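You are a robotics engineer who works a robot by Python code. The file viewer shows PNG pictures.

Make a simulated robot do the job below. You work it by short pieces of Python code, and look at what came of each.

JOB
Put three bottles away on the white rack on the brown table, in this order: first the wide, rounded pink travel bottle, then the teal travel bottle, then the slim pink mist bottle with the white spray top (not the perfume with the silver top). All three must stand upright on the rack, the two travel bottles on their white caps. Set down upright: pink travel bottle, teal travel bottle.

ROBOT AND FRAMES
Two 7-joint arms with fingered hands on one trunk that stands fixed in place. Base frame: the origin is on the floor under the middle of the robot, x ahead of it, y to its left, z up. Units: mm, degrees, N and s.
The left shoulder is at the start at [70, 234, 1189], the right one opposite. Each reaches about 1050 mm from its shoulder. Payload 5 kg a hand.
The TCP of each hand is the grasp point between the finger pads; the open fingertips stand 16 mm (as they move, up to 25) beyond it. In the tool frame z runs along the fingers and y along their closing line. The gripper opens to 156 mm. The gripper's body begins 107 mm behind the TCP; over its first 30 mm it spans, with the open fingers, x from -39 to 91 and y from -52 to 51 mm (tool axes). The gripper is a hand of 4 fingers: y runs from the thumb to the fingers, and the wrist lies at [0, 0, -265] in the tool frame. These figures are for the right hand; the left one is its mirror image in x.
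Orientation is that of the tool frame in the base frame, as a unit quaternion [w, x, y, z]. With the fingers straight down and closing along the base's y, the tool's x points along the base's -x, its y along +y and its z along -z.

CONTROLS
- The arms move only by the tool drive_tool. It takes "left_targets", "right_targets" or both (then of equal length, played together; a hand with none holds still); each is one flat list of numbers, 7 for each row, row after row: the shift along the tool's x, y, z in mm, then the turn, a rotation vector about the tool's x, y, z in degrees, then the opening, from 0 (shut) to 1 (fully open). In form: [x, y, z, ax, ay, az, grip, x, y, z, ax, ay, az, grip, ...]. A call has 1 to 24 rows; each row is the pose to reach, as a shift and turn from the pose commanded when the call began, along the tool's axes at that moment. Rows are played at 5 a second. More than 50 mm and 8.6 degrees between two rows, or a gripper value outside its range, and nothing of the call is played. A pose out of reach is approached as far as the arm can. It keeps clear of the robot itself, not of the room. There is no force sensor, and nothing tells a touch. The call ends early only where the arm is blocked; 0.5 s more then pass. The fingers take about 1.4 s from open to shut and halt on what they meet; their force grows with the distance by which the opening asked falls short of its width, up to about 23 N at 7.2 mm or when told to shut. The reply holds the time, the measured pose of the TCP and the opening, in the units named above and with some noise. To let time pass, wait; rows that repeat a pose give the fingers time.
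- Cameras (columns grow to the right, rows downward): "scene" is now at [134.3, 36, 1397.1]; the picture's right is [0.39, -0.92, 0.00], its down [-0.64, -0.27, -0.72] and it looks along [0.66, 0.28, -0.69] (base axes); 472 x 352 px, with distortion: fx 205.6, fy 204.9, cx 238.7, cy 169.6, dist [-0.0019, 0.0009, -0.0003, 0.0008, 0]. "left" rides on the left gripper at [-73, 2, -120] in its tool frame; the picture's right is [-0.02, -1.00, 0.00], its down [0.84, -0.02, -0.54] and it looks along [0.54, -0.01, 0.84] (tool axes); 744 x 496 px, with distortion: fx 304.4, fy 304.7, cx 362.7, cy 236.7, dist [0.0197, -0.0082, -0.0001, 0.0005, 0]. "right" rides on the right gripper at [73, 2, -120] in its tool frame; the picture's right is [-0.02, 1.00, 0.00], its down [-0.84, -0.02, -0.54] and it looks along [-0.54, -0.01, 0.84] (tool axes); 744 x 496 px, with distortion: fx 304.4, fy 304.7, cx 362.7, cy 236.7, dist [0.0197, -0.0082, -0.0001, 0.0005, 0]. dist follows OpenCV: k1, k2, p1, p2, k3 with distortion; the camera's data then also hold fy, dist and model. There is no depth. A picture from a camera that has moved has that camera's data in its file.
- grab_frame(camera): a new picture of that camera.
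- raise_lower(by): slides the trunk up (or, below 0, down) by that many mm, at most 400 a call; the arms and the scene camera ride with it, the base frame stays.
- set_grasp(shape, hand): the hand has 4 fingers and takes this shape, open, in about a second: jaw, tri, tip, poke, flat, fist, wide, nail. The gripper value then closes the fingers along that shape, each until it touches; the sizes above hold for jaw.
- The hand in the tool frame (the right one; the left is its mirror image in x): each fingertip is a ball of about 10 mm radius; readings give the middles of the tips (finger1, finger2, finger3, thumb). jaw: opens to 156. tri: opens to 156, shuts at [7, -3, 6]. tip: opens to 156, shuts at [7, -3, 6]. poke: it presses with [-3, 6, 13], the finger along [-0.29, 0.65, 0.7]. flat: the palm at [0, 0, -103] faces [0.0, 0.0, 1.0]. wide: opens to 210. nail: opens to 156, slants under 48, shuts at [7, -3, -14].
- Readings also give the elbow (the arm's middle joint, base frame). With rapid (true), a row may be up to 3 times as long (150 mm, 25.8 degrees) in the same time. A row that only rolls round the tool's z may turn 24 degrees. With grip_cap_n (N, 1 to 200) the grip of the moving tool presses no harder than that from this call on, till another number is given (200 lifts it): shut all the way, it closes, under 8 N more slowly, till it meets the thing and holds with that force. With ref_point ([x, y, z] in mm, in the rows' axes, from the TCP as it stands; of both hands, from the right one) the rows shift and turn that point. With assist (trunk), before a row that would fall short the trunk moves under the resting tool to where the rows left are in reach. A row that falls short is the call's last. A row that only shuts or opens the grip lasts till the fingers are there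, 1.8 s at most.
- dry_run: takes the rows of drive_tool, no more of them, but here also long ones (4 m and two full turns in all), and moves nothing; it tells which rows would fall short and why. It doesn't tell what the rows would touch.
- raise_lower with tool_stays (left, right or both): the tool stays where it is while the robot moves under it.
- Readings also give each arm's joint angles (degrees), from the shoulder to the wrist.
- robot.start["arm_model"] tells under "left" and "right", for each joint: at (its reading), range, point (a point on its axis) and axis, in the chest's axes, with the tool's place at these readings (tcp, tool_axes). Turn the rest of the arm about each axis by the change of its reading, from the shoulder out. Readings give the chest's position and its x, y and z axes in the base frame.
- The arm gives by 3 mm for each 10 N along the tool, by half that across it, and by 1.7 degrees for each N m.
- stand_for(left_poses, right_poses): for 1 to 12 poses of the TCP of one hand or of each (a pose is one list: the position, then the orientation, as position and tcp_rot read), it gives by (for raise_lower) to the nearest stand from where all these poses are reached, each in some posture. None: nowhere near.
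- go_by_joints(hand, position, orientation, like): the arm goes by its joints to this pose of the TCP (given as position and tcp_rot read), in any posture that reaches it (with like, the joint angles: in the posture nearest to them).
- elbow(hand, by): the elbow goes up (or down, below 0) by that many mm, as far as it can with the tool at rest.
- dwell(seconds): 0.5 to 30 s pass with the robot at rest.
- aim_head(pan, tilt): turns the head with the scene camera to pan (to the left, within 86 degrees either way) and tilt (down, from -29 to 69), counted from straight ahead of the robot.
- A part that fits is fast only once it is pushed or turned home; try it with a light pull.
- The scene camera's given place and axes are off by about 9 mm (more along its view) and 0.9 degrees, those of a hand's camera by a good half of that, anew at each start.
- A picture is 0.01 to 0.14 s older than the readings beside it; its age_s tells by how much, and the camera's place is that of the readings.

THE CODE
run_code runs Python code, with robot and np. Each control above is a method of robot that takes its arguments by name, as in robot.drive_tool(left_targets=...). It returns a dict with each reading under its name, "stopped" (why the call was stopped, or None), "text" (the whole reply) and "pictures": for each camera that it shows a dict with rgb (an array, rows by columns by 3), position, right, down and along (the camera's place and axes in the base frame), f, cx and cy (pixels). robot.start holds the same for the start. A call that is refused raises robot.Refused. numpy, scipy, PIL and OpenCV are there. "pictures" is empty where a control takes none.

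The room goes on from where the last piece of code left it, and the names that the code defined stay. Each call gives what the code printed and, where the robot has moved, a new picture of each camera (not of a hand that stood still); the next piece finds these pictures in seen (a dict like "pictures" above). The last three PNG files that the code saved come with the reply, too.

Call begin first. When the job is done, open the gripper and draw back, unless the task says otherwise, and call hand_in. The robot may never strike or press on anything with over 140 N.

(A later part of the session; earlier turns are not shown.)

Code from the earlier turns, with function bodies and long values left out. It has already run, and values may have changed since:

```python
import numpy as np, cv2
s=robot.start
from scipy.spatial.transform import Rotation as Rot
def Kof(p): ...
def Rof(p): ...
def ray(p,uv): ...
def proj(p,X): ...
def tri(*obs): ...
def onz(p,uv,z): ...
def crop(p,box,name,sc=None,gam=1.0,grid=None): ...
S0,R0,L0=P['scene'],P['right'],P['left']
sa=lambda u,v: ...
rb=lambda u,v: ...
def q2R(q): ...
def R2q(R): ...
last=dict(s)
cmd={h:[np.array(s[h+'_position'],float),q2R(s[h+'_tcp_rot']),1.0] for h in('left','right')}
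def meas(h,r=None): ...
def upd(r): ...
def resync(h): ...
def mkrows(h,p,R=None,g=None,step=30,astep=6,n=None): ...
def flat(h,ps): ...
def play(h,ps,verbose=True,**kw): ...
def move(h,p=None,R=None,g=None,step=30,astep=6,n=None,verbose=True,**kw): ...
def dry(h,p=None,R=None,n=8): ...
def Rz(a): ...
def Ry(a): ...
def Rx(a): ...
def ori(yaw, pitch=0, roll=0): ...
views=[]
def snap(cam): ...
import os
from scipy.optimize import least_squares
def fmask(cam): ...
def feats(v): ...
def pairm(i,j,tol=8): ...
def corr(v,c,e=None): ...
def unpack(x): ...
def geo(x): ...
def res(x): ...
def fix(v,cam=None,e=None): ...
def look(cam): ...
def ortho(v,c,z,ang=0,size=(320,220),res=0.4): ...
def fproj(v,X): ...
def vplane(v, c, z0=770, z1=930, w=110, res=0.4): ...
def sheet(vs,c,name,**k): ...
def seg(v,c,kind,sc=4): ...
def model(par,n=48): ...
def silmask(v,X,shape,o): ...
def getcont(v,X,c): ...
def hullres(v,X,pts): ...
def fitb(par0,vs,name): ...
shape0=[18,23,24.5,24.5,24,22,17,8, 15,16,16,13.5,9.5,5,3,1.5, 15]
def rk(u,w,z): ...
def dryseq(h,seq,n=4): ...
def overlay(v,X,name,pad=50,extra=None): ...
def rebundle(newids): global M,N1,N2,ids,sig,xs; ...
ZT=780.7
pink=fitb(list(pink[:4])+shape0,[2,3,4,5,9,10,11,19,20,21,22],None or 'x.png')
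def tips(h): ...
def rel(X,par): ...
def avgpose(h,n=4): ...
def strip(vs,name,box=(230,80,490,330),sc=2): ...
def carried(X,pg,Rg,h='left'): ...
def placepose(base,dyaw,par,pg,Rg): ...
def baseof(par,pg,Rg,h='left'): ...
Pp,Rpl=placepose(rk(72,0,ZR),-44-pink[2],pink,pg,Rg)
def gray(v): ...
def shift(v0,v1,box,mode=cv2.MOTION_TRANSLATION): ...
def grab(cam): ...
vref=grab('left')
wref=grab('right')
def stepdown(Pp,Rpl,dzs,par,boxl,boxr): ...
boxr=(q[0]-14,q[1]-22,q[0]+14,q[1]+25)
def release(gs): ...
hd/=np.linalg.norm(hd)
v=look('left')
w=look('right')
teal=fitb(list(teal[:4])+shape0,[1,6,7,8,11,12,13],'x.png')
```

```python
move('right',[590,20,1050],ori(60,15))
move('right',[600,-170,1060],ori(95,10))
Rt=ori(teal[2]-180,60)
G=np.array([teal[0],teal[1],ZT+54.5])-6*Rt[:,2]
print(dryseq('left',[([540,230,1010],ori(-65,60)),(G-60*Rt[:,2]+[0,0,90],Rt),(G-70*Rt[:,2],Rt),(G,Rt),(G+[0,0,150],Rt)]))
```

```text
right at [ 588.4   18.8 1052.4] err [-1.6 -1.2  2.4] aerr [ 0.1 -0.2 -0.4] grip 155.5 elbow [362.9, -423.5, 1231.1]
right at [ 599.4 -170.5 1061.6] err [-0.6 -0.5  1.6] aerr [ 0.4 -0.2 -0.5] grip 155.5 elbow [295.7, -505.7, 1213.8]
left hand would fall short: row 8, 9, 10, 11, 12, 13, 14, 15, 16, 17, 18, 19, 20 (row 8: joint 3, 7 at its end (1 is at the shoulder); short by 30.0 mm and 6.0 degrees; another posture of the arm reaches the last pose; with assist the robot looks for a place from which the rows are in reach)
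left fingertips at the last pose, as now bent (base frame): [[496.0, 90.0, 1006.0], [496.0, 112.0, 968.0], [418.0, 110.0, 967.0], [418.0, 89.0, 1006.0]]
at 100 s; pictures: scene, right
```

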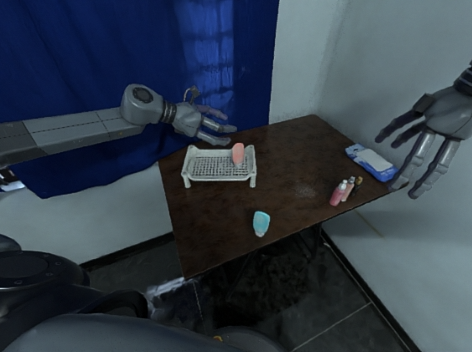

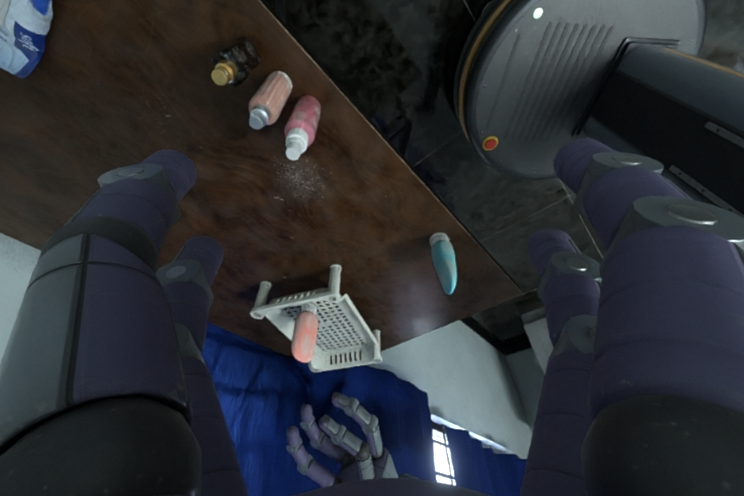

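```python
AM=s['arm_model']
def fk(h,q,full=False):
    m=AM[h];R=np.eye(3);t=np.zeros(3);pts=[]
    for k in range(7):
        a=np.array(m['axis'][k]);a/=np.linalg.norm(a);p=np.array(m['point'][k])
        pts.append(R@p+t)
        Q=Rot.from_rotvec(a*np.radians(q[k]-m['at'][k])).as_matrix()
        t=R@(p-Q@p)+t;R=R@Q
    c=np.array(last['chest position'])
    out=(R@np.array(m['tcp'])+t+c,R@np.array(m['tool_axes']).T)
    return out+(np.array(pts)+c,) if full else out
print(fk('left',last['left_joint angles'])[0],last['left_position'])
def ik(h,p,R,q0,ez=None):
    def f(q):
        pp,RR,pts=fk(h,q,True)
        U_,_,Vt=np.linalg.svd(RR)
        r=np.r_[pp-p,300*Rot.from_matrix((U_@Vt)@R.T).as_rotvec(),0.002*(q-q0)]
        if ez is not None: r=np.r_[r,0.2*(pts[3,2]-ez)]
        return r
    so=least_squares(f,np.array(q0,float));return so.x,fk(h,so.x,True)[2][3],np.linalg.norm(so.fun[:6])
q0=np.array(last['left_joint angles'])
for pit in(60,50,45,35):
  for dz in(0,120):
    for ez in(1120,1200,1280):
        q,e,err=ik('left',G+[0,0,dz],ori(-89,pit),q0,ez);print('teal',pit,dz,q,e,round(err,1))
for nm,p,R in[('mid',rk(0,0,876),ori(-44,60)),('mid',rk(0,0,876),ori(-30,60)),('mid45',rk(0,0,876),ori(-44,45)),('left',rk(-62,0,872),ori(-44,65)),('left',rk(-62,0,872),ori(-25,65))]:
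    for ez in(1120,1200):
        q,e,err=ik('left',p,R,q0,ez);print(nm,q,e,round(err,1))
```

```text
[ 654.   303.4 1006.9] [653.6, 304.7, 1006.7]
teal 60 0 [ 223.    98.8 -257.9  114.9  -38.1   43.9 -190. ] [ 134.   574.5 1120. ] 0.0
teal 60 0 [ 118.3   74.6 -160.   118.8  -13.6   36.6 -208.6] [ 176.9  568.  1200. ] 0.0
teal 60 0 [ -46.7  121.6   -0.4  124.    17.5   35.  -233.2] [ 226.9  531.6 1280. ] 0.0
teal 60 120 [ 184.2   97.9 -201.9  121.4  -45.6   53.9 -171. ] [ 105.4  578.6 1120. ] 0.0
teal 60 120 [ -30.8   96.7    7.4  123.8  -29.    46.1 -183.7] [ 121.8  580.7 1200. ] 0.0
teal 60 120 [ -20.3  110.9   -8.4  127.2   -8.3   41.3 -200.7] [ 143.   562.1 1280. ] 0.0
teal 50 0 [  44.1   80.3  -72.5  116.7  -55.6   46.3 -171.4] [ 140.4  573.3 1120. ] 0.0
teal 50 0 [ -62.2  104.6   27.4  119.2  -35.3   36.1 -185.4] [ 175.3  568.5 1200. ] 0.0
teal 50 0 [ -43.8  119.2    2.8  124.1   -5.4   29.1 -209.3] [ 214.  538. 1280.] 0.0
teal 50 120 [ 202.    99.1 -212.9  122.1  -57.9   58.8 -156.9] [ 123.7  576.3 1120. ] 0.0
teal 50 120 [ 315.7   97.2 -331.9  123.7  -43.9   49.4 -166.5] [ 132.6  578.9 1200. ] 0.0
teal 50 120 [ -21.   110.4   -0.4  126.4  -25.8   41.8 -180.7] [ 144.9  561.7 1280. ] 0.0
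teal 45 0 [  47.3   79.3  -72.4  117.5  -63.3   48.7 -162.8] [ 147.8  571.7 1120. ] 0.0
teal 45 0 [ -64.   104.9   32.8  119.4  -45.7   37.6 -173.9] [ 179.3  567.2 1200. ] 0.0
teal 45 0 [ -43.7  118.8    6.2  123.4  -18.6   28.5 -195. ] [ 213.4  538.3 1280. ] 0.0
teal 45 120 [ 212.   100.4 -219.7  122.4  -63.3   62.1 -150.6] [ 136.5  574.1 1120. ] 0.0
teal 45 120 [ 126.7   81.9 -139.2  123.6  -50.5   52.1 -158.6] [ 142.1  577.1 1200. ] 0.0
teal 45 120 [ -23.4  110.4    5.7  125.8  -34.    43.5 -171. ] [ 150.3  560.4 1280. ] 0.0
teal 35 0 [  55.6   76.2  -75.   119.   -76.4   55.5 -147.7] [ 170.2  565.8 1120. ] 0.0
teal 35 0 [ 110.6   73.  -134.8  119.9  -63.2   43.7 -153.6] [ 195.6  561.5 1200. ] 0.0
teal 35 0 [ -46.   119.3   16.1  122.   -43.6   32.2 -166.6] [ 221.8  534.2 1280. ] 0.0
teal 35 120 [ 228.9  104.3 -230.9  122.6  -72.6   70.1 -139.5] [ 168.4  566.3 1120. ] 0.0
teal 35 120 [ 111.5   78.4 -117.6  123.3  -61.8   59.3 -144.8] [ 168.3  570.6 1200. ] 0.0
teal 35 120 [ -31.5  111.3   21.1  124.7  -48.3   49.2 -153.6] [ 169.1  555.3 1280. ] 0.0
mid [  -7.1   82.7  -17.6   99.8  -33.4   28.6 -172.8] [  95.   579.5 1120. ] 0.0
mid [ -31.7   97.9   -3.1  106.1    4.3   21.6 -201.1] [ 122.8  580.5 1200. ] 0.0
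mid [ 150.2   98.3 -174.6  106.7  -54.4   14.7 -146.1] [  75.2  580.3 1120. ] 0.0
mid [  14.8   93.7  -47.4  118.8   24.9   -0.4 -218.3] [  92.5  584.4 1182. ] 1.7
mid45 [  21.4   81.1  -34.8   96.8  -66.5   42.8 -139.7] [ 122.1  576.5 1120. ] 0.0
mid45 [ -48.4   98.8   24.    98.9  -44.5   31.4 -151.1] [ 140.7  577.4 1200. ] 0.0
left [ 137.9   99.3 -165.9   98.2  -17.6   33.6 -191.3] [  61.3  580.2 1120. ] 0.0
left [   2.3   96.9  -40.8  103.9   15.5   30.3 -215.2] [  94.6  583.6 1200. ] 0.0
left [ 118.6  103.9 -150.   113.1  -12.4    6.8 -191.2] [  24.1  577.2 1120. ] 0.0
left [  34.8   99.7  -59.2  121.   141.1   -0.2 -326.8] [  66.4  583.3 1213.4] 1.4
at 100 s; pictures: none, as the robot has not moved
```

```python
move('left',[640,230,1060],ori(-44,60))
move('left',[600,150,1100],ori(-42,65))
q=np.array(last['left_joint angles']);print(q)
like=q.copy();like[4]+=180;like[5]*=-1;like[6]+=180
print(like,fk('left',like)[0])
pth=np.array([fk('left',q+(like-q)*a)[0] for a in np.linspace(0,1,11)]);print(pth)
```

```text
left at [ 640.6  228.8 1061. ] err [ 0.6 -1.2  1. ] aerr [0.  0.1 0. ] grip 59.1 elbow [96.7, 587.5, 1179.2]
left at [ 600.3  149.1 1100.9] err [ 0.3 -0.9  0.9] aerr [ 0.1 -0.1 -0. ] grip 59.1 elbow [100.7, 585.6, 1177.9]
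[  42.2   90.6  -39.   126.5  -76.6   27.9 -102.4]
[ 42.2  90.6 -39.  126.5 103.4 -27.9  77.6] [ 679.3  254.6 1075.7]
[[ 599.8  147.8 1101.9]
 [ 596.5  128.3 1155.9]
 [ 605.4  129.5 1208.8]
 [ 624.9  148.6 1251.1]
 [ 651.5  180.4 1275.5]
 [ 680.   217.4 1277.8]
 [ 704.7  251.9 1258. ]
 [ 720.   276.6 1219.8]
 [ 722.   286.4 1170.4]
 [ 708.3  278.8 1119. ]
 [ 679.3  254.6 1075.7]]
at 102 s; pictures: scene, left
```

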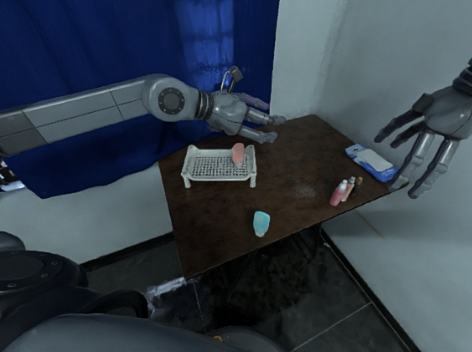

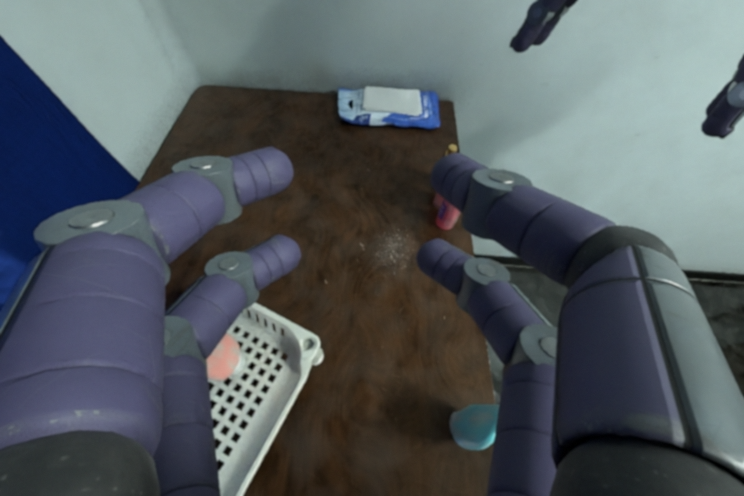

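```python
def ikb(h,p,R,q0,ez=None,wq=0.02):
    rg=np.array(AM[h]['range'])
    def f(q):
        pp,RR,pts=fk(h,q,True);U_,_,Vt=np.linalg.svd(RR)
        r=np.r_[pp-p,300*Rot.from_matrix((U_@Vt)@R.T).as_rotvec(),wq*(q-q0)]
        if ez is not None: r=np.r_[r,0.05*(pts[3,2]-ez)]
        return r
    so=least_squares(f,np.clip(q0,rg[:,0]+1,rg[:,1]-1),bounds=(rg[:,0],rg[:,1]));return so.x,fk(h,so.x,True)[2][[3,5]].ravel(),round(np.linalg.norm(so.fun[:6]),1)
qf=np.array([42,80,-55,110,130,-35,10.])
tests=[('here',np.array([600,150,1100.]),ori(-42,65)),('teal',G,ori(-89,60)),('teal up',G+[0,0,130],ori(-89,60)),('mid',rk(0,0,876),ori(-44,60)),('mid up',rk(0,0,1000),ori(-44,60)),('left',rk(-62,0,872),ori(-44,65)),('left up',rk(-62,0,1000),ori(-44,65)),('mist',np.array([666,-109,835]),ori(-39,65))]
for nm,p,R in tests:
    for ez in(1050,1120,1200): print(nm,*ikb('left',p,R,qf,ez))
print('--- present branch, trunk lower')
keep=list(last['chest position']);print(keep)
for dzt in(-100,-160):
    last['chest position']=[keep[0],keep[1],keep[2]+dzt]
    for nm,p,R in tests[1:]:
        print(dzt,nm,*ikb('left',p,R,np.array([40,80,-55,105,-60,35,-140.]),1130+dzt))
last['chest position']=keep
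```

```text
here [ 150.1   93.7 -147.   144.    73.6  -31.   109.1] [  92.   584.1 1160.   426.9  312.8 1212.5] 4.4
here [ 92.6  92.1 -90.1 144.   73.6 -28.3 110.6] [  90.6  584.6 1178.6  427.   312.2 1212.6] 4.5
here [ 44.1  93.3 -42.1 144.   73.7 -26.1 111.7] [  89.3  584.4 1193.4  427.1  312.2 1212.6] 4.5
teal [ -4.3  71.1 -14.6 129.5 116.5 -52.8  22.8] [  93.   562.1 1054.2  453.3  335.3  970.4] 0.0
teal [ 31.1  81.7 -52.3 128.3 129.7 -43.9  15.3] [ 127.1  576.3 1122.8  453.2  335.3  970.4] 0.0
teal [ 106.4   79.5 -129.5  126.5  145.   -38.     4.9] [ 161.5  573.2 1182.7  453.3  335.2  970.5] 0.0
teal up [ -7.7  68.9   6.8 137.  119.4 -63.1  37.7] [  86.4  561.5 1051.6  453.3  335.2 1100.4] 0.0
teal up [ -7.3  81.    4.6 136.1 129.6 -54.6  31.5] [  96.3  579.8 1121.8  453.3  335.2 1100.4] 0.1
teal up [ 52.4  89.4 -56.3 135.1 138.5 -49.4  25.5] [ 106.2  583.4 1173.3  453.2  335.3 1100.5] 0.1
mid [-14.8  69.    7.1 114.8 102.  -38.2  49.9] [  70.7  561.9 1051.4  497.6  494.6 1008.2] 0.0
mid [ 30.3  89.4 -46.3 112.8 129.7 -24.1  35.7] [ 103.9  583.4 1165.5  497.7  494.6 1008.2] 0.1
mid [ 45.8  89.5 -61.8 112.8 130.1 -23.9  35.5] [ 104.2  583.4 1166.6  497.5  494.6 1008.3] 0.1
mid up [ 148.9   99.9 -147.   119.5  110.7  -40.3   58.1] [  71.8  581.5 1126.7  497.1  494.6 1132.2] 0.4
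mid up [ 138.3   97.4 -137.6  119.2  113.8  -38.2   56.7] [  72.9  583.6 1144.   497.5  494.6 1132.2] 0.1
mid up [ 45.3  95.6 -48.2 118.2 126.1 -31.9  50. ] [  79.   584.4 1200.1  497.6  494.6 1132.2] 0.0
left [ 133.6   99.9 -147.   107.7  139.7  -33.    19.4] [  58.6  581.5 1128.4  465.8  559.1  984. ] 0.4
left [ 130.7   98.8 -144.7  107.4  141.8  -32.6   18. ] [  61.5  582.5 1134.6  466.1  559.2  983.8] 0.1
left [ 28.6  94.3 -48.3 104.1 163.2 -30.3   3. ] [  88.8  584.5 1189.9  466.2  559.2  983.8] 0.0
left up [ 151.4  113.4 -143.2  116.5  113.   -50.2   47.7] [  35.4  562.6 1058.6  466.2  559.2 1111.8] 0.0
left up [ 122.7  103.4 -121.1  115.3  127.8  -41.2   40.1] [  33.9  580.6 1134.1  466.2  559.2 1111.8] 0.0
left up [ 63.4 100.6 -67.7 113.1 146.  -35.3  28.4] [  44.8  583.2 1204.6  466.2  559.2 1111.8] 0.0
mist [ 117.4    4.3 -147.   111.   164.    44.3   62.6] [ 395.4  240.7 1315.3  491.2   63.3  934.7] 23.0
mist [ 117.4    4.3 -147.   111.   164.    44.2   62.6] [ 395.3  240.7 1315.5  491.2   63.3  934.9] 22.9
mist [ 117.5    4.3 -147.   111.   164.    44.2   62.7] [ 395.2  240.8 1315.7  491.3   63.3  935.2] 22.9
--- present branch, trunk lower
[0.7, -1.2, 1177.6]
-100 teal [   3.2   80.2  -22.8  120.3  -47.7   53.7 -172. ] [ 104.7  576.4 1007.   453.3  335.1  970.6] 0.2
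-100 teal up [  10.6   82.4  -12.5  123.2  -43.8   61.3 -158. ] [ 111.8  579.7 1031.2  453.3  335.2 1100.5] 0.1
-100 mid [  76.9   92.7  -93.5  104.3  -34.6   32.3 -161.9] [  85.9  584.8 1072.1  497.6  494.6 1008.2] 0.0
-100 mid up [  92.3   92.9  -91.2  103.   -46.6   44.8 -142.3] [  85.4  584.9 1077.7  497.6  494.6 1132.2] 0.0
-100 left [ 121.1  101.2 -136.6  101.6  -31.2   39.  -172. ] [  43.1  581.3 1033.4  466.2  559.2  983.9] 0.1
-100 left up [ 117.5  100.6 -116.6  101.7  -40.8   48.3 -153. ] [  45.7  583.1 1048.3  466.2  559.2 1111.8] 0.0
-100 mist [  78.7   41.6  -88.5  112.  -150.6   37.8  -31.7] [ 349.6  441.2 1022.9  479.6   41.9  946.8] 0.0
-160 teal [   4.4   83.7  -17.1  122.8  -43.8   55.7 -167.3] [105.5 580.5 972.5 453.3 335.2 970.5] 0.1
-160 teal up [  26.2   80.8  -18.8  121.9  -43.    65.9 -150.3] [ 127.7  577.5  971.9  453.3  335.2 1100.5] 0.0
-160 mid [  92.3   93.5 -100.   104.1  -42.3   38.5 -150.8] [  81.6  585.  1012.5  497.6  494.6 1008.2] 0.0
-160 mid up [  74.5   91.2  -65.5  100.7  -49.1   50.8 -135.8] [  96.   584.2 1024.8  497.7  494.6 1132.3] 0.0
-160 left [ 113.4  101.1 -122.   102.5  -35.    42.6 -163.4] [ 40.5 582.5 985.9 466.2 559.2 983.8] 0.0
-160 left up [ 122.1   98.7 -113.1   99.8  -43.9   53.5 -145.4] [  57.7  584.2  994.5  466.2  559.2 1111.7] 0.0
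-160 mist [  78.1   42.6  -80.7  113.1 -141.3   41.8  -40.6] [346.2 446.1 964.9 479.6  41.9 946.8] 0.0
at 102 s; pictures: none, as the robot has not moved
```

```python
print(onz(S0,(45,198),780),onz(S0,(110,185),780))
move('right',[500,-280,1130],ori(50,25))
r=upd(robot.raise_lower(by=-140,tool_stays='left'));print(r['stopped'],r['left_position'],r['right_position'],r['chest position'],r['left_joint angles'],r['left_elbow'])
print(cmd['left'][0]);resync('right');resync('left')
Rt=ori(teal[2]-180,52)
G=np.array([teal[0],teal[1],ZT+54.5])-6*Rt[:,2]
print(dryseq('left',[([520,170,1020],ori(-65,52)),(G-50*Rt[:,2]+[0,0,90],Rt),(G-60*Rt[:,2],Rt),(G,Rt),(G+[0,0,150],Rt)]))
```

```text
[292.8 902.6 780. ] [439.1 728.8 780. ]
right at [ 498.7 -280.1 1132.7] err [-1.3 -0.1  2.7] aerr [ 0.2 -0.1 -0.3] grip 155.5 elbow [95.5, -585.6, 1196.5]
None [599.9, 149.1, 1101.4] [499.6, -279.7, 992.5] [-0.4, 0.2, 1039.9] [57.5, 79.5, -31.1, 119.8, -78.2, 51.1, -93.0] [151.5, 577.3, 1018.7]
[ 600.  150. 1100.]
every row is in reach
left fingertips at the last pose, as now bent (base frame): [[496.0, 88.0, 1003.0], [496.0, 115.0, 968.0], [418.0, 112.0, 968.0], [418.0, 86.0, 1003.0]]
at 107 s; pictures: scene, right
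```

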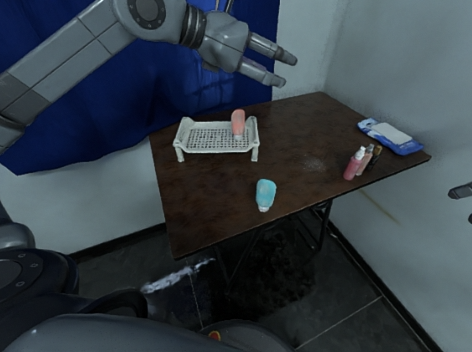

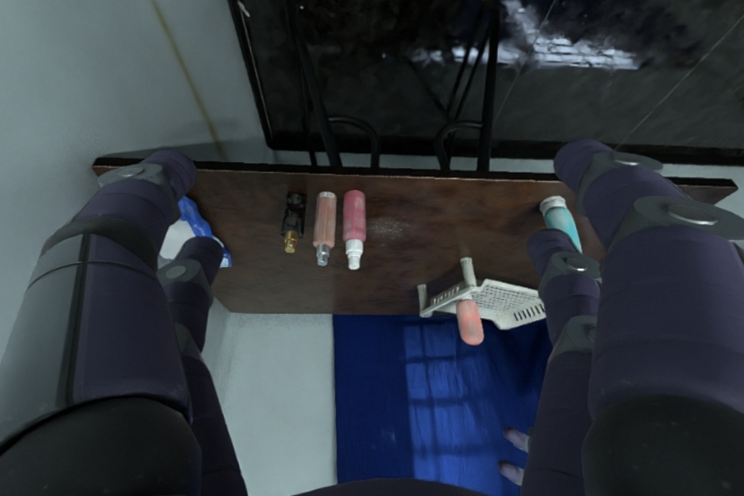

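```python
look('right')
move('left',[520,170,1020],ori(-65,52),g=0.5)
move('left',G-50*Rt[:,2]+[0,0,90],Rt);look('left');i1=len(views)-1
move('left',G-65*Rt[:,2],Rt,step=15);v=look('left');i2=len(views)-1
print(last['left_joint angles'])
teal=fitb(list(teal[:4])+shape0,[1,6,7,8,11,12,13,i1,i2],'a.png')
overlay(v,model(teal),'b.png',pad=90,extra=tips('left'));
```

```text
view 59 right
left at [ 519.6  170.3 1020.1] err [-0.4  0.3  0.1] aerr [-0.5 -0.2 -0. ] grip 77.4 elbow [88.2, 586.7, 1060.1]
left at [455.9 145.2 960.4] err [-0.5  0.2  0.7] aerr [-0.3 -0.2  0.1] grip 77.6 elbow [102.7, 585.3, 1045.8]
view 60 left
left at [456.1 156.3 878.7] err [-0.  -0.6 -0.2] aerr [-0.5 -0.2  0.1] grip 77.6 elbow [84.9, 587.8, 1057.9]
view 61 left
[36.2, 94.5, -45.1, 122.7, -40.1, 59.6, -167.8]
[457.2 101.   90.6 111.4] 
 a [18.  24.7 24.9 24.8 26.5 22.5 16.5  8.3] 
 b [15.  18.4 17.2 15.1 11.9  8.3  5.3  1.4] cap 15.529953812140487 rms 0.395304687629789
at 111 s; pictures: scene, left, a.png, b.png
```

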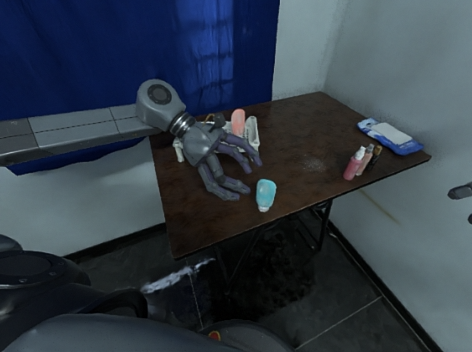

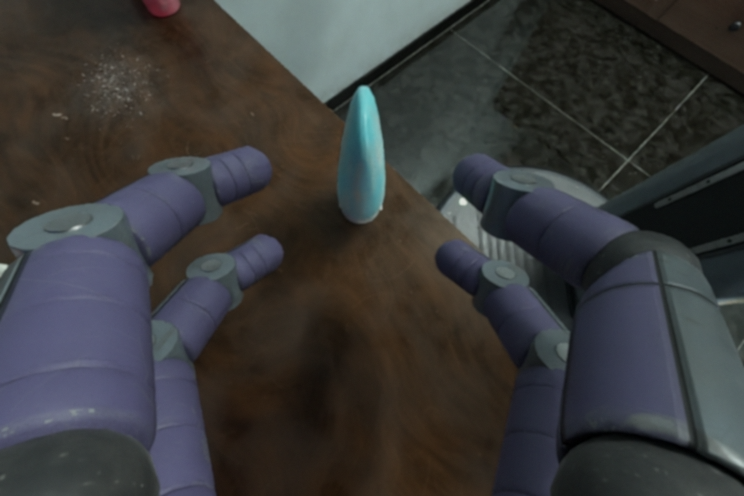

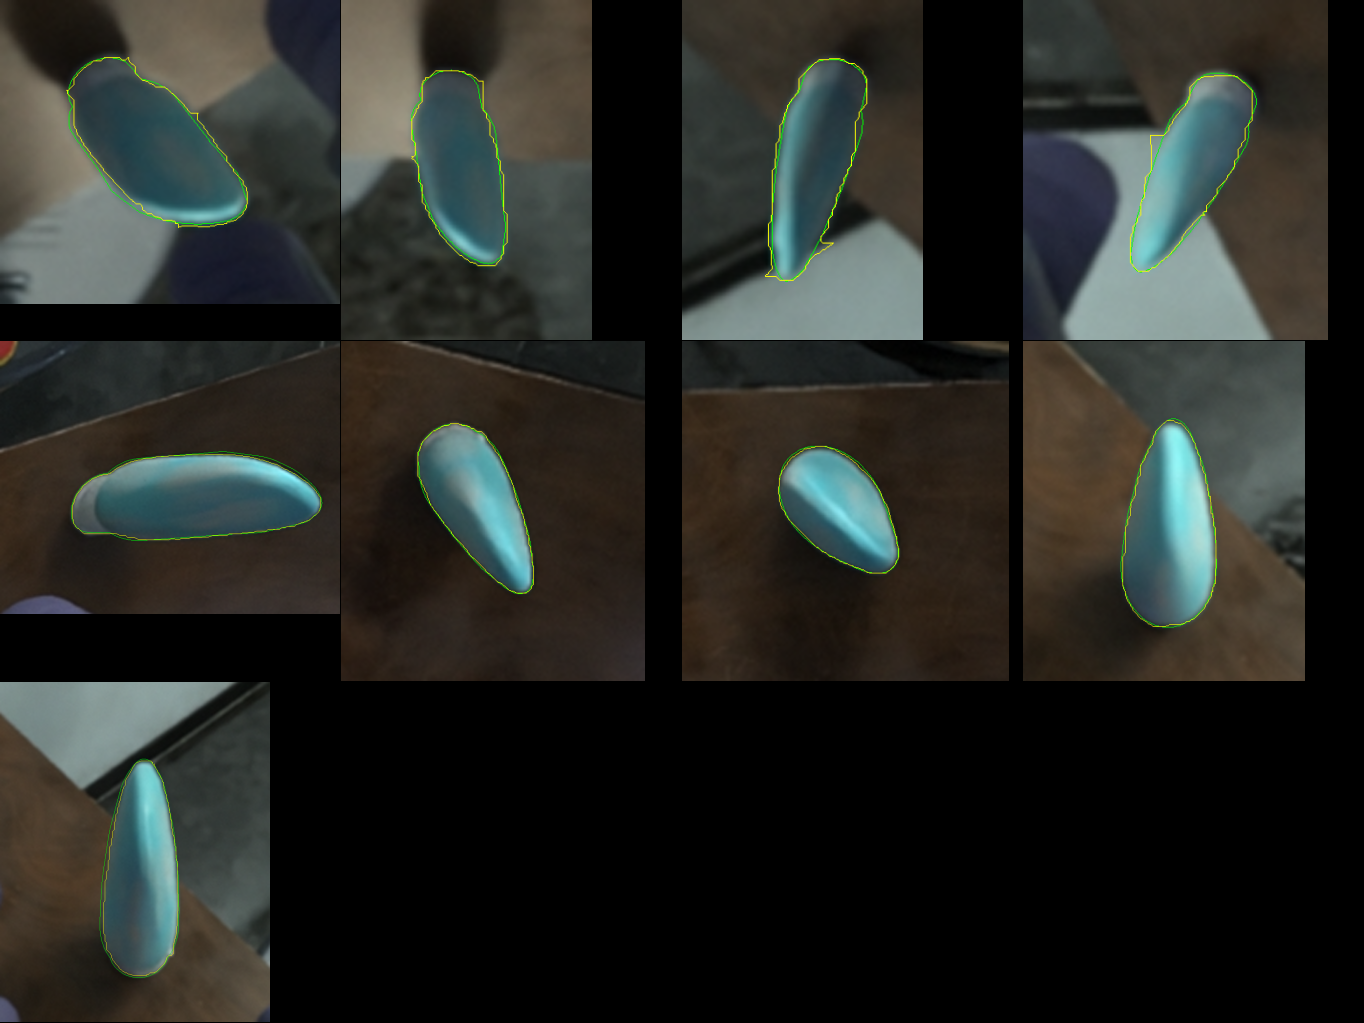

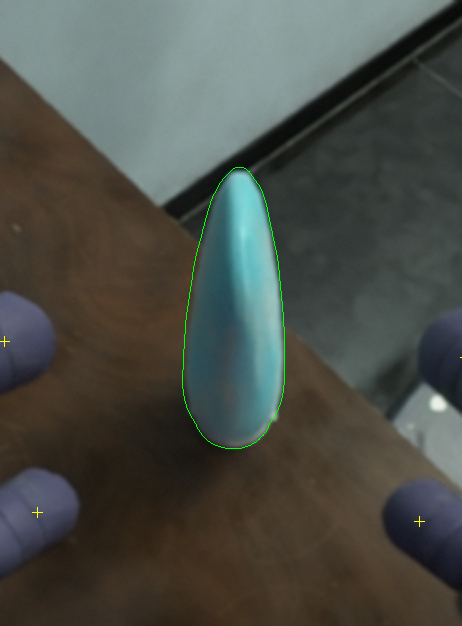

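```python
Rt=ori(teal[2]-180,52)
G=np.array([teal[0],teal[1],ZT+54.5])-6*Rt[:,2]
print(dry('left',G,Rt))
move('left',G-25*Rt[:,2],Rt,g=0.42,step=12)
move('left',G,Rt,step=8)
move('left',g=0.31,n=3)
print(last['left_joint angles']);print(rel(tips('left'),teal))
v=look('left')
overlay(v,model(teal),'b.png',pad=70,extra=tips('left'));
```

```text
every row is in reach
left fingertips at the last pose, as now bent (base frame): [[505.0, 87.0, 853.0], [505.0, 114.0, 818.0], [409.0, 113.0, 818.0], [408.0, 86.0, 853.0]]
left at [457.6 125.7 854.5] err [0.6 0.2 0.2] aerr [-0.4 -0.1  0.3] grip 64.6 elbow [111.3, 584.4, 1023.2]
left at [456.7 105.6 838.6] err [-0.5 -0.2 -0.3] aerr [-0.4 -0.1  0.3] grip 65.3 elbow [123.5, 580.3, 1006.0]
left at [456.6 106.  839. ] err [-0.6  0.2  0.1] aerr [-0.4 -0.1  0.3] grip 48.6 elbow [123.5, 580.3, 1006.0]
[34.8, 84.4, -46.0, 122.8, -51.4, 56.2, -160.3]
[[-12.7 -31.6  71.4]
 [ 13.3 -32.4  37.4]
 [ 13.5  34.1  37.1]
 [-12.9  34.2  72.6]]
view 62 left
at 115 s; pictures: scene, left, b.png
```

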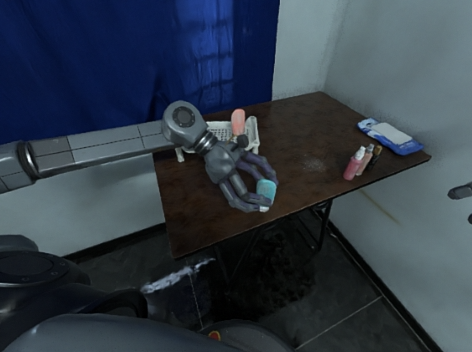

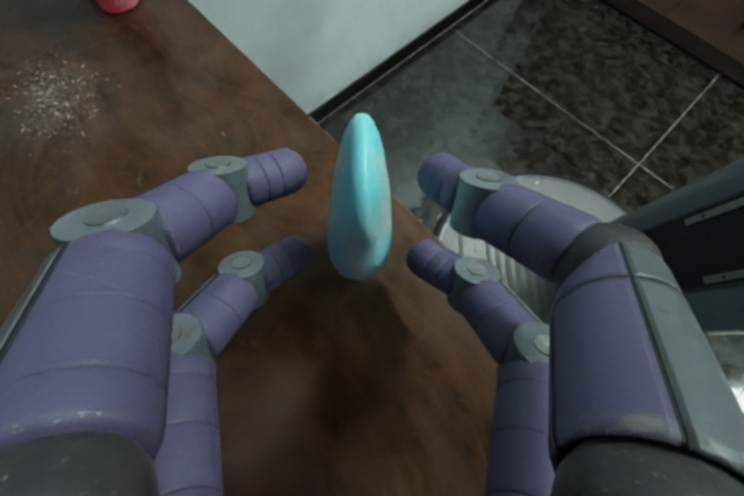

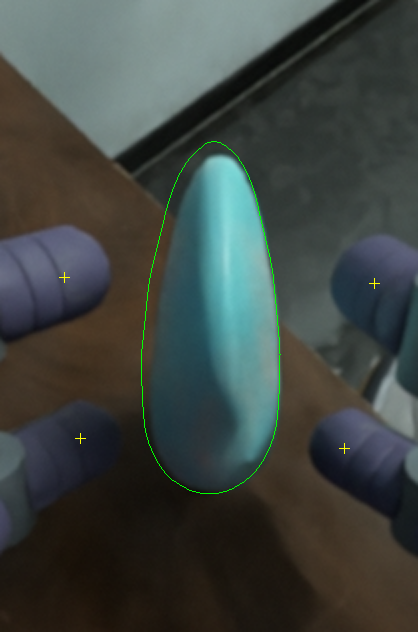

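```python
va=v
r=move('left',g=0.0,n=1,grip_cap_n=7);print(r['left_fingertips'])
r=move('left',g=0.0,n=2,grip_cap_n=11)
pg,Rg=avgpose('left');print(pg)
v0=look('left')
move('left',G+[0,0,20],step=6);v1=look('left');print(last['left_fingertips'])
print(shift(va,v0,(342,106,382,145)),shift(v0,v1,(345,150,378,270)))
strip([va,v0,v1],'a.png')
```

```text
left at [456.8 105.9 839. ] err [-0.4  0.1  0.1] aerr [-0.3 -0.2  0.4] grip 20.4 elbow [123.5, 580.3, 1006.0]
[[-21.2, 17.5, 6.5], [21.6, 21.5, 6.1], [21.9, -21.5, 6.2], [-22.5, -16.6, 5.5]]
left at [456.9 105.8 839. ] err [-0.3  0.   0.1] aerr [-0.3 -0.2  0.4] grip 20.0 elbow [123.5, 580.3, 1006.0]
[456.9 105.8 839. ]
view 63 left
left at [457.  105.6 859. ] err [-0.2 -0.2  0.1] aerr [-0.2 -0.1  0. ] grip 20.0 elbow [124.8, 583.7, 1009.1]
view 64 left
[[-21.2, 17.5, 6.5], [21.6, 21.5, 6.1], [21.9, -21.5, 6.2], [-22.5, -16.6, 5.5]]
[0.  1.8] [-0.6 -1. ]
at 119 s; pictures: scene, left, a.png
```

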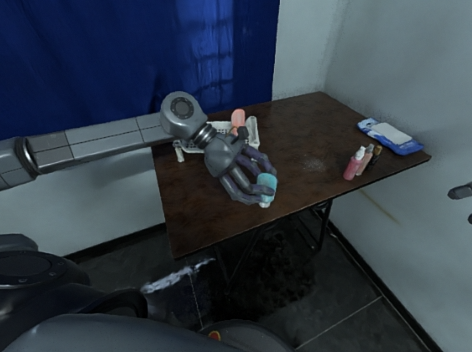

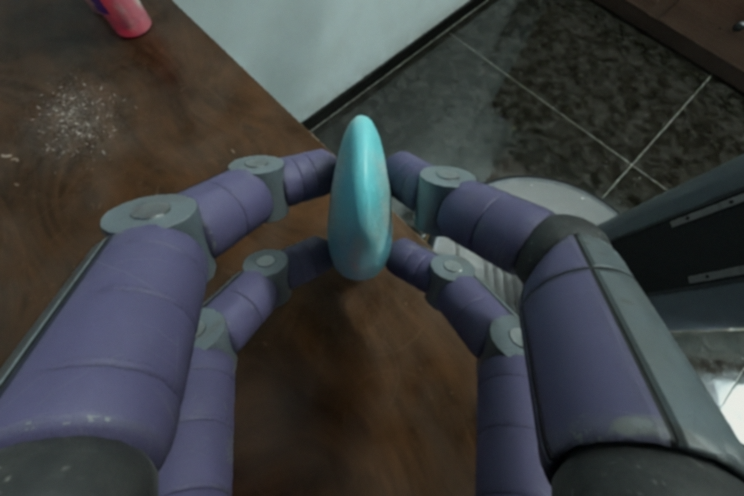

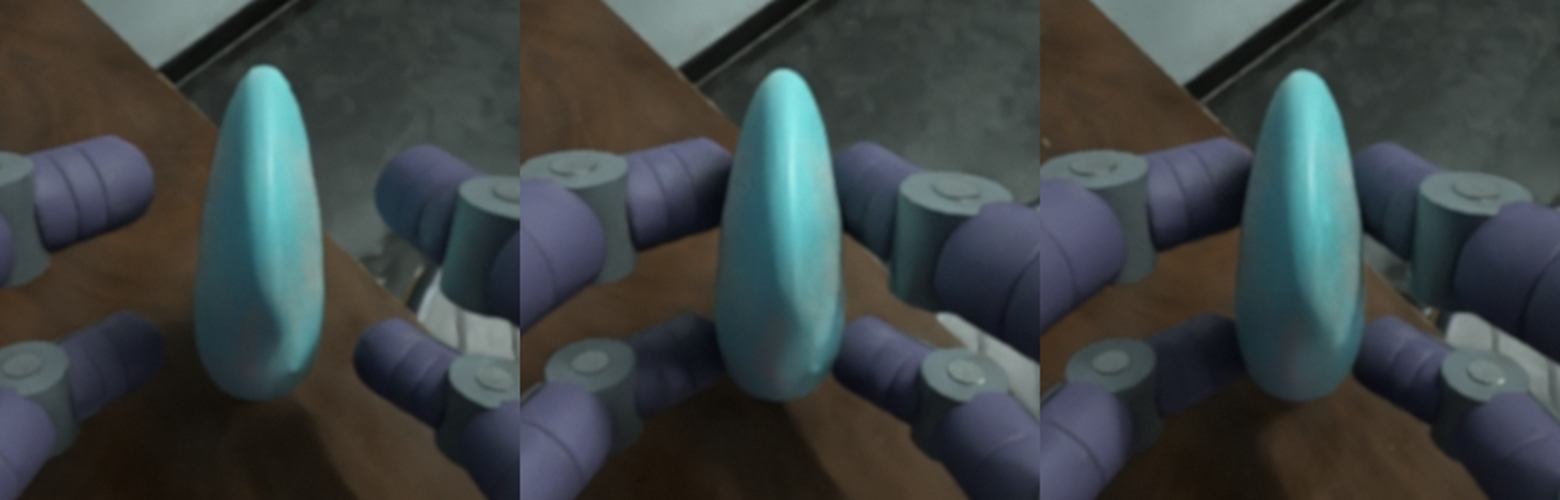

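```python
ZR=816.8
Pp,Rpl=placepose(rk(2,0,ZR),-44-(teal[2]-180),teal,pg,Rg)
print(dryseq('left',[(G+[0,0,170],Rt),(Pp+[0,0,135],Rpl),(Pp,Rpl)],n=6))
move('left',G+[0,0,170],step=20)
move('left',Pp+[0,0,135],Rpl,step=22,astep=4)
print(last['left_joint angles'])
print(dryseq('right',[([520,-80,1040],ori(55,25)),([545,100,980],ori(55,28))]))
move('right',[520,-80,1040],ori(55,25))
move('right',[545,100,980],ori(55,28))
v=look('left');w=look('right')
overlay(w,carried(model(teal),pg,Rg),'b.png',extra=rk(2,0,ZR),pad=110);
```

```text
every row is in reach
left fingertips at the last pose, as now bent (base frame): [[685.0, 337.0, 888.0], [668.0, 358.0, 853.0], [638.0, 326.0, 854.0], [661.0, 311.0, 888.0]]
left at [ 457.   104.9 1009.6] err [-0.2 -0.9  0.7] aerr [-0.2 -0.1  0. ] grip 20.1 elbow [162.2, 574.2, 1003.8]
left at [ 659.2  335.7 1010. ] err [-0.4 -0.9 -0.1] aerr [0.1 0.3 0.1] grip 20.1 elbow [122.5, 582.7, 1030.8]
[49.9, 86.0, -35.3, 98.4, -61.4, 60.9, -126.3]
every row is in reach
right fingertips at the last pose, as now bent (base frame): [[463.0, 137.0, 963.0], [485.0, 169.0, 983.0], [629.0, 68.0, 984.0], [607.0, 36.0, 963.0]]
right at [ 518.6  -80.  1038.5] err [-1.4  0.  -1.5] aerr [-0.4  0.1 -0.3] grip 155.5 elbow [267.5, -517.8, 1107.6]
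right at [543.7  99.9 978.2] err [-1.3 -0.1 -1.8] aerr [-0.2 -0.   0. ] grip 155.5 elbow [364.9, -412.9, 1117.0]
view 65 left
view 66 right
at 128 s; pictures: scene, right, left, b.png
```

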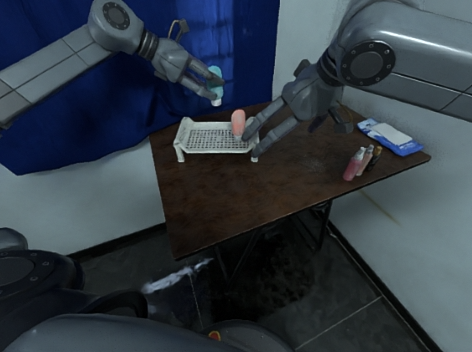

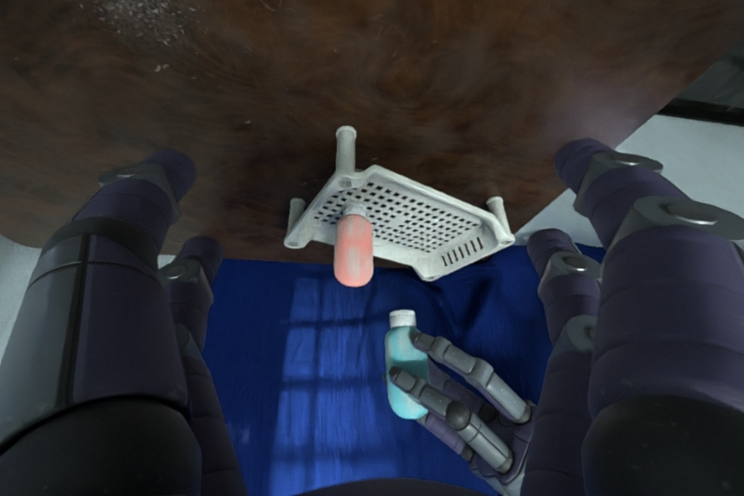

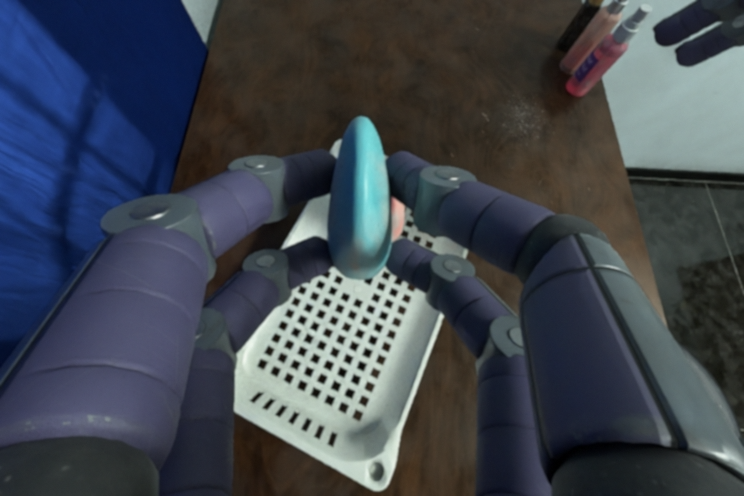

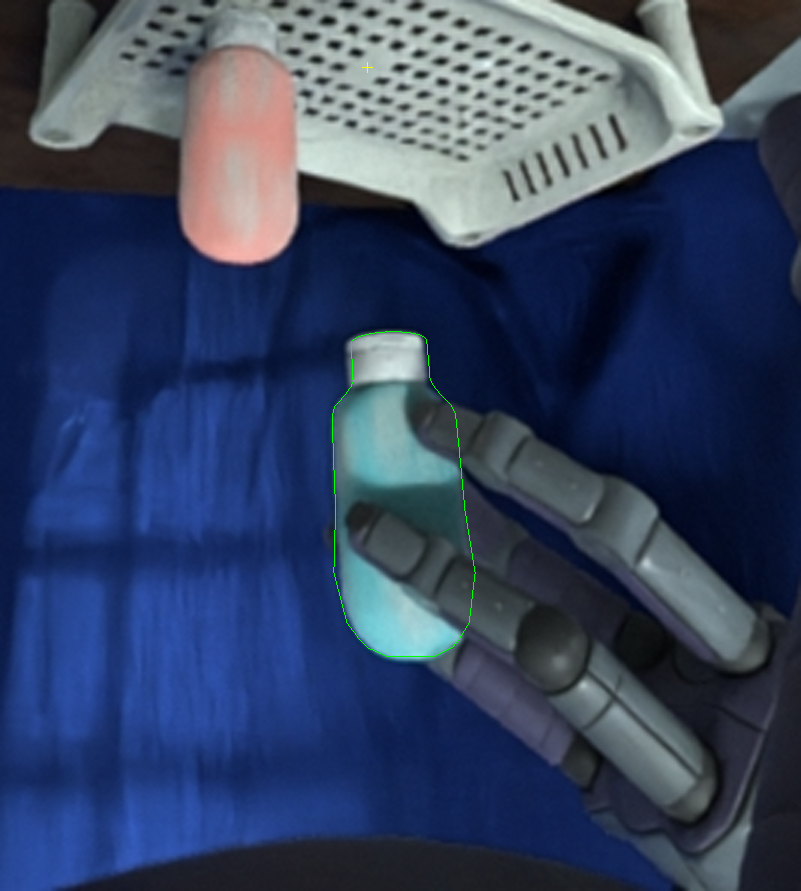

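```python
move('left',Pp+[0,0,50],Rpl,step=15)
move('left',Pp+[0,0,6],Rpl,step=8)
print(last['left_joint angles'],baseof(teal,pg,Rg),rk(2,0,ZR))
vref=grab('left');wref=grab('right')
q=fproj(wref,np.array([rk(2,0,ZR+6+60)]))[0].astype(int);boxr=(q[0]-14,q[1]-22,q[0]+14,q[1]+25)
v,w=stepdown(Pp,Rpl,[3,1.5,0,-1],teal,(344,108,380,150),boxr)
overlay(w,carried(model(teal),pg,Rg),'b.png',extra=rk(2,0,ZR),pad=55);
```

```text
left at [659.8 336.5 924.2] err [ 0.2 -0.1 -0.9] aerr [-0.1  0.2  0. ] grip 20.1 elbow [95.7, 583.8, 1049.4]
left at [659.3 335.4 879.7] err [-0.3 -1.2 -1.4] aerr [0.  0.2 0.2] grip 20.1 elbow [95.0, 588.7, 1047.3]
[38.3, 92.0, -44.6, 102.9, -51.9, 42.7, -140.8] (array([662.7, 332.3, 821.4]), array([ 0.2, -0. ])) [663.2 333.5 816.8]
3 base [663.1 333.5 819.7] tilt [0.2 0.1] inhand [-0.19, -1.64] side [-0.19, -1.65] grip 20.1
1.5 base [663.3 333.  817.7] tilt [0.2 0.2] inhand [-0.33, -2.15] side [-1.11, -3.02] grip 20.1
0 base [662.6 332.9 815.6] tilt [0.1 0.1] inhand [-0.22, -3.65] side [-0.6, -3.36] grip 20.6
-1 base [662.5 333.  815.6] tilt [0.3 0.1] inhand [-0.68, -3.9] side [-0.45, -3.08] grip 20.6
at 133 s; pictures: scene, left, b.png
```

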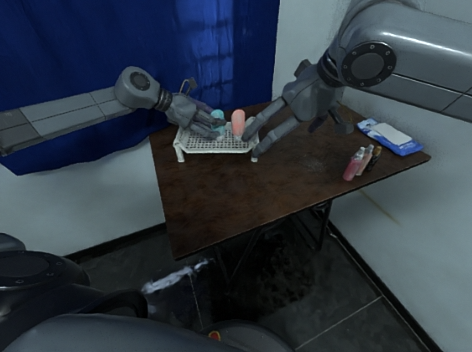

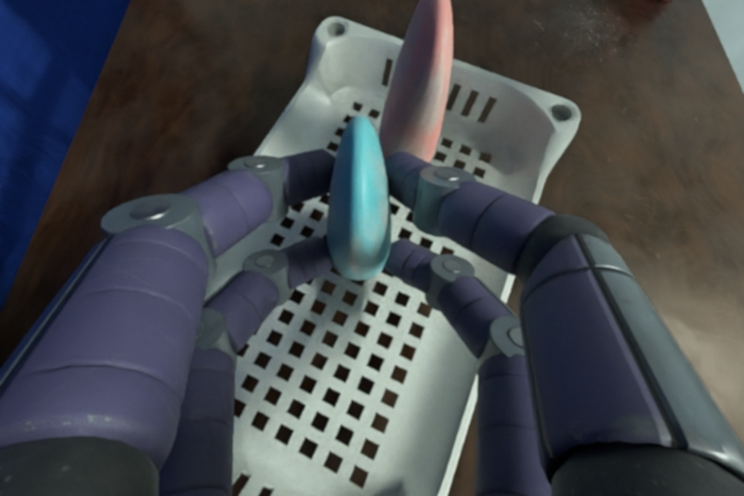

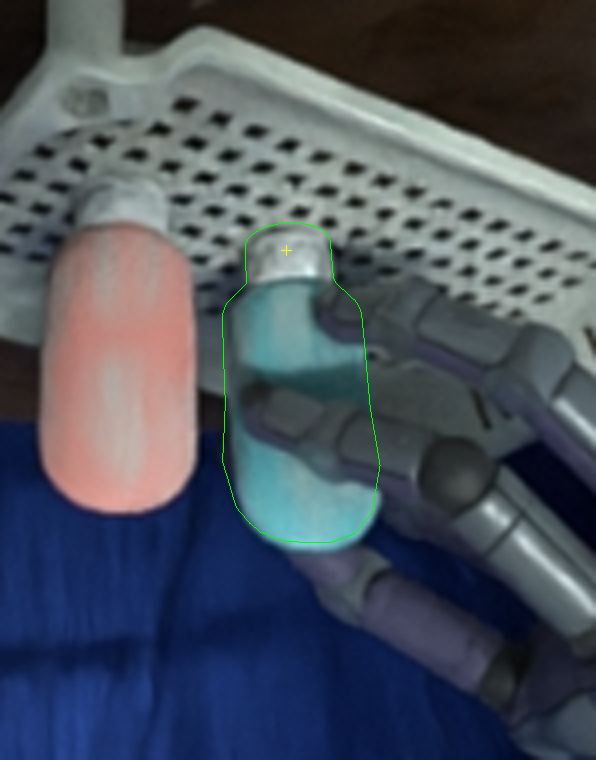

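```python
v,w=stepdown(Pp,Rpl,[-2],teal,(348,150,376,270),boxr)
print(shift(wref,w,(300,160,350,205)))
strip([vref,v],'a.png',box=(300,90,420,300),sc=5)
```

```text
-2 base [662.4 333.1 815.5] tilt [ 0.2 -0. ] inhand [-2.1, -0.15] side [-0.35, -3.27] grip 20.6
[-0.1 -0.1]
at 134 s; pictures: scene, a.png
```

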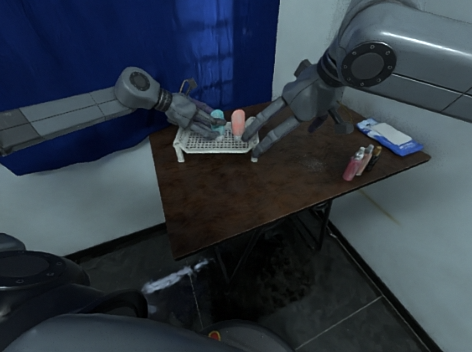

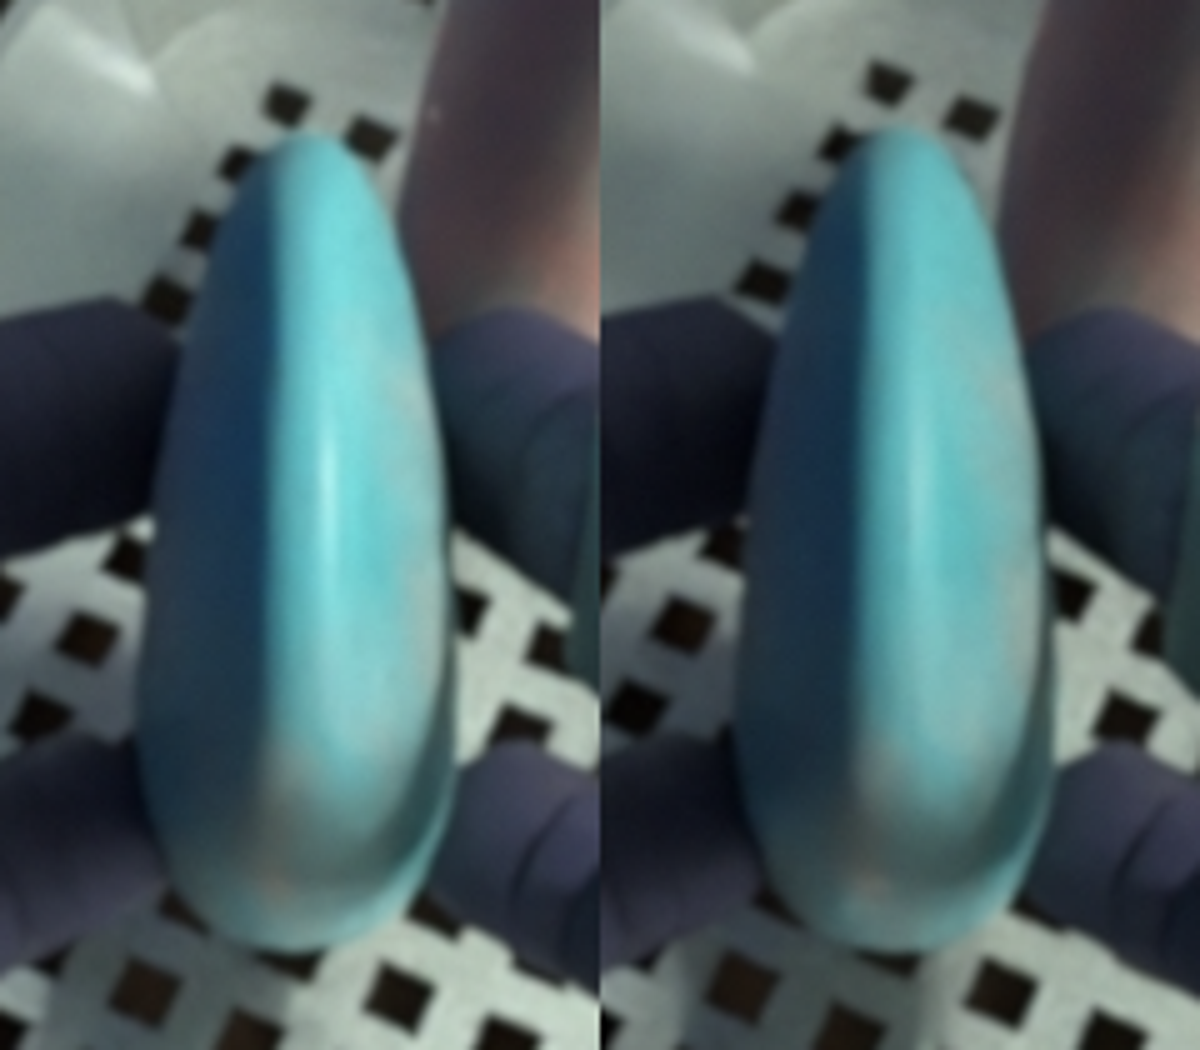

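```python
move('left',Pp+[0,0,-0.3],Rpl,n=1)
release([0.08,0.11,0.14,0.17,0.2,0.24,0.28,0.32,0.36])
v=look('left');w=look('right')
crop(w,(310,160,500,330),'b.png',sc=5)
```

```text
left at [658.9 336.3 873.9] err [-0.7 -0.3 -0.9] aerr [0.  0.2 0.2] grip 20.6 elbow [96.9, 584.7, 1049.1]
left at [659.1 336.4 873.7] err [-0.5 -0.2 -1.1] aerr [-0.1  0.2  0. ] grip 56.0 elbow [96.2, 587.0, 1049.1]
view 79 left
view 80 right
at 137 s; pictures: scene, left, b.png
```

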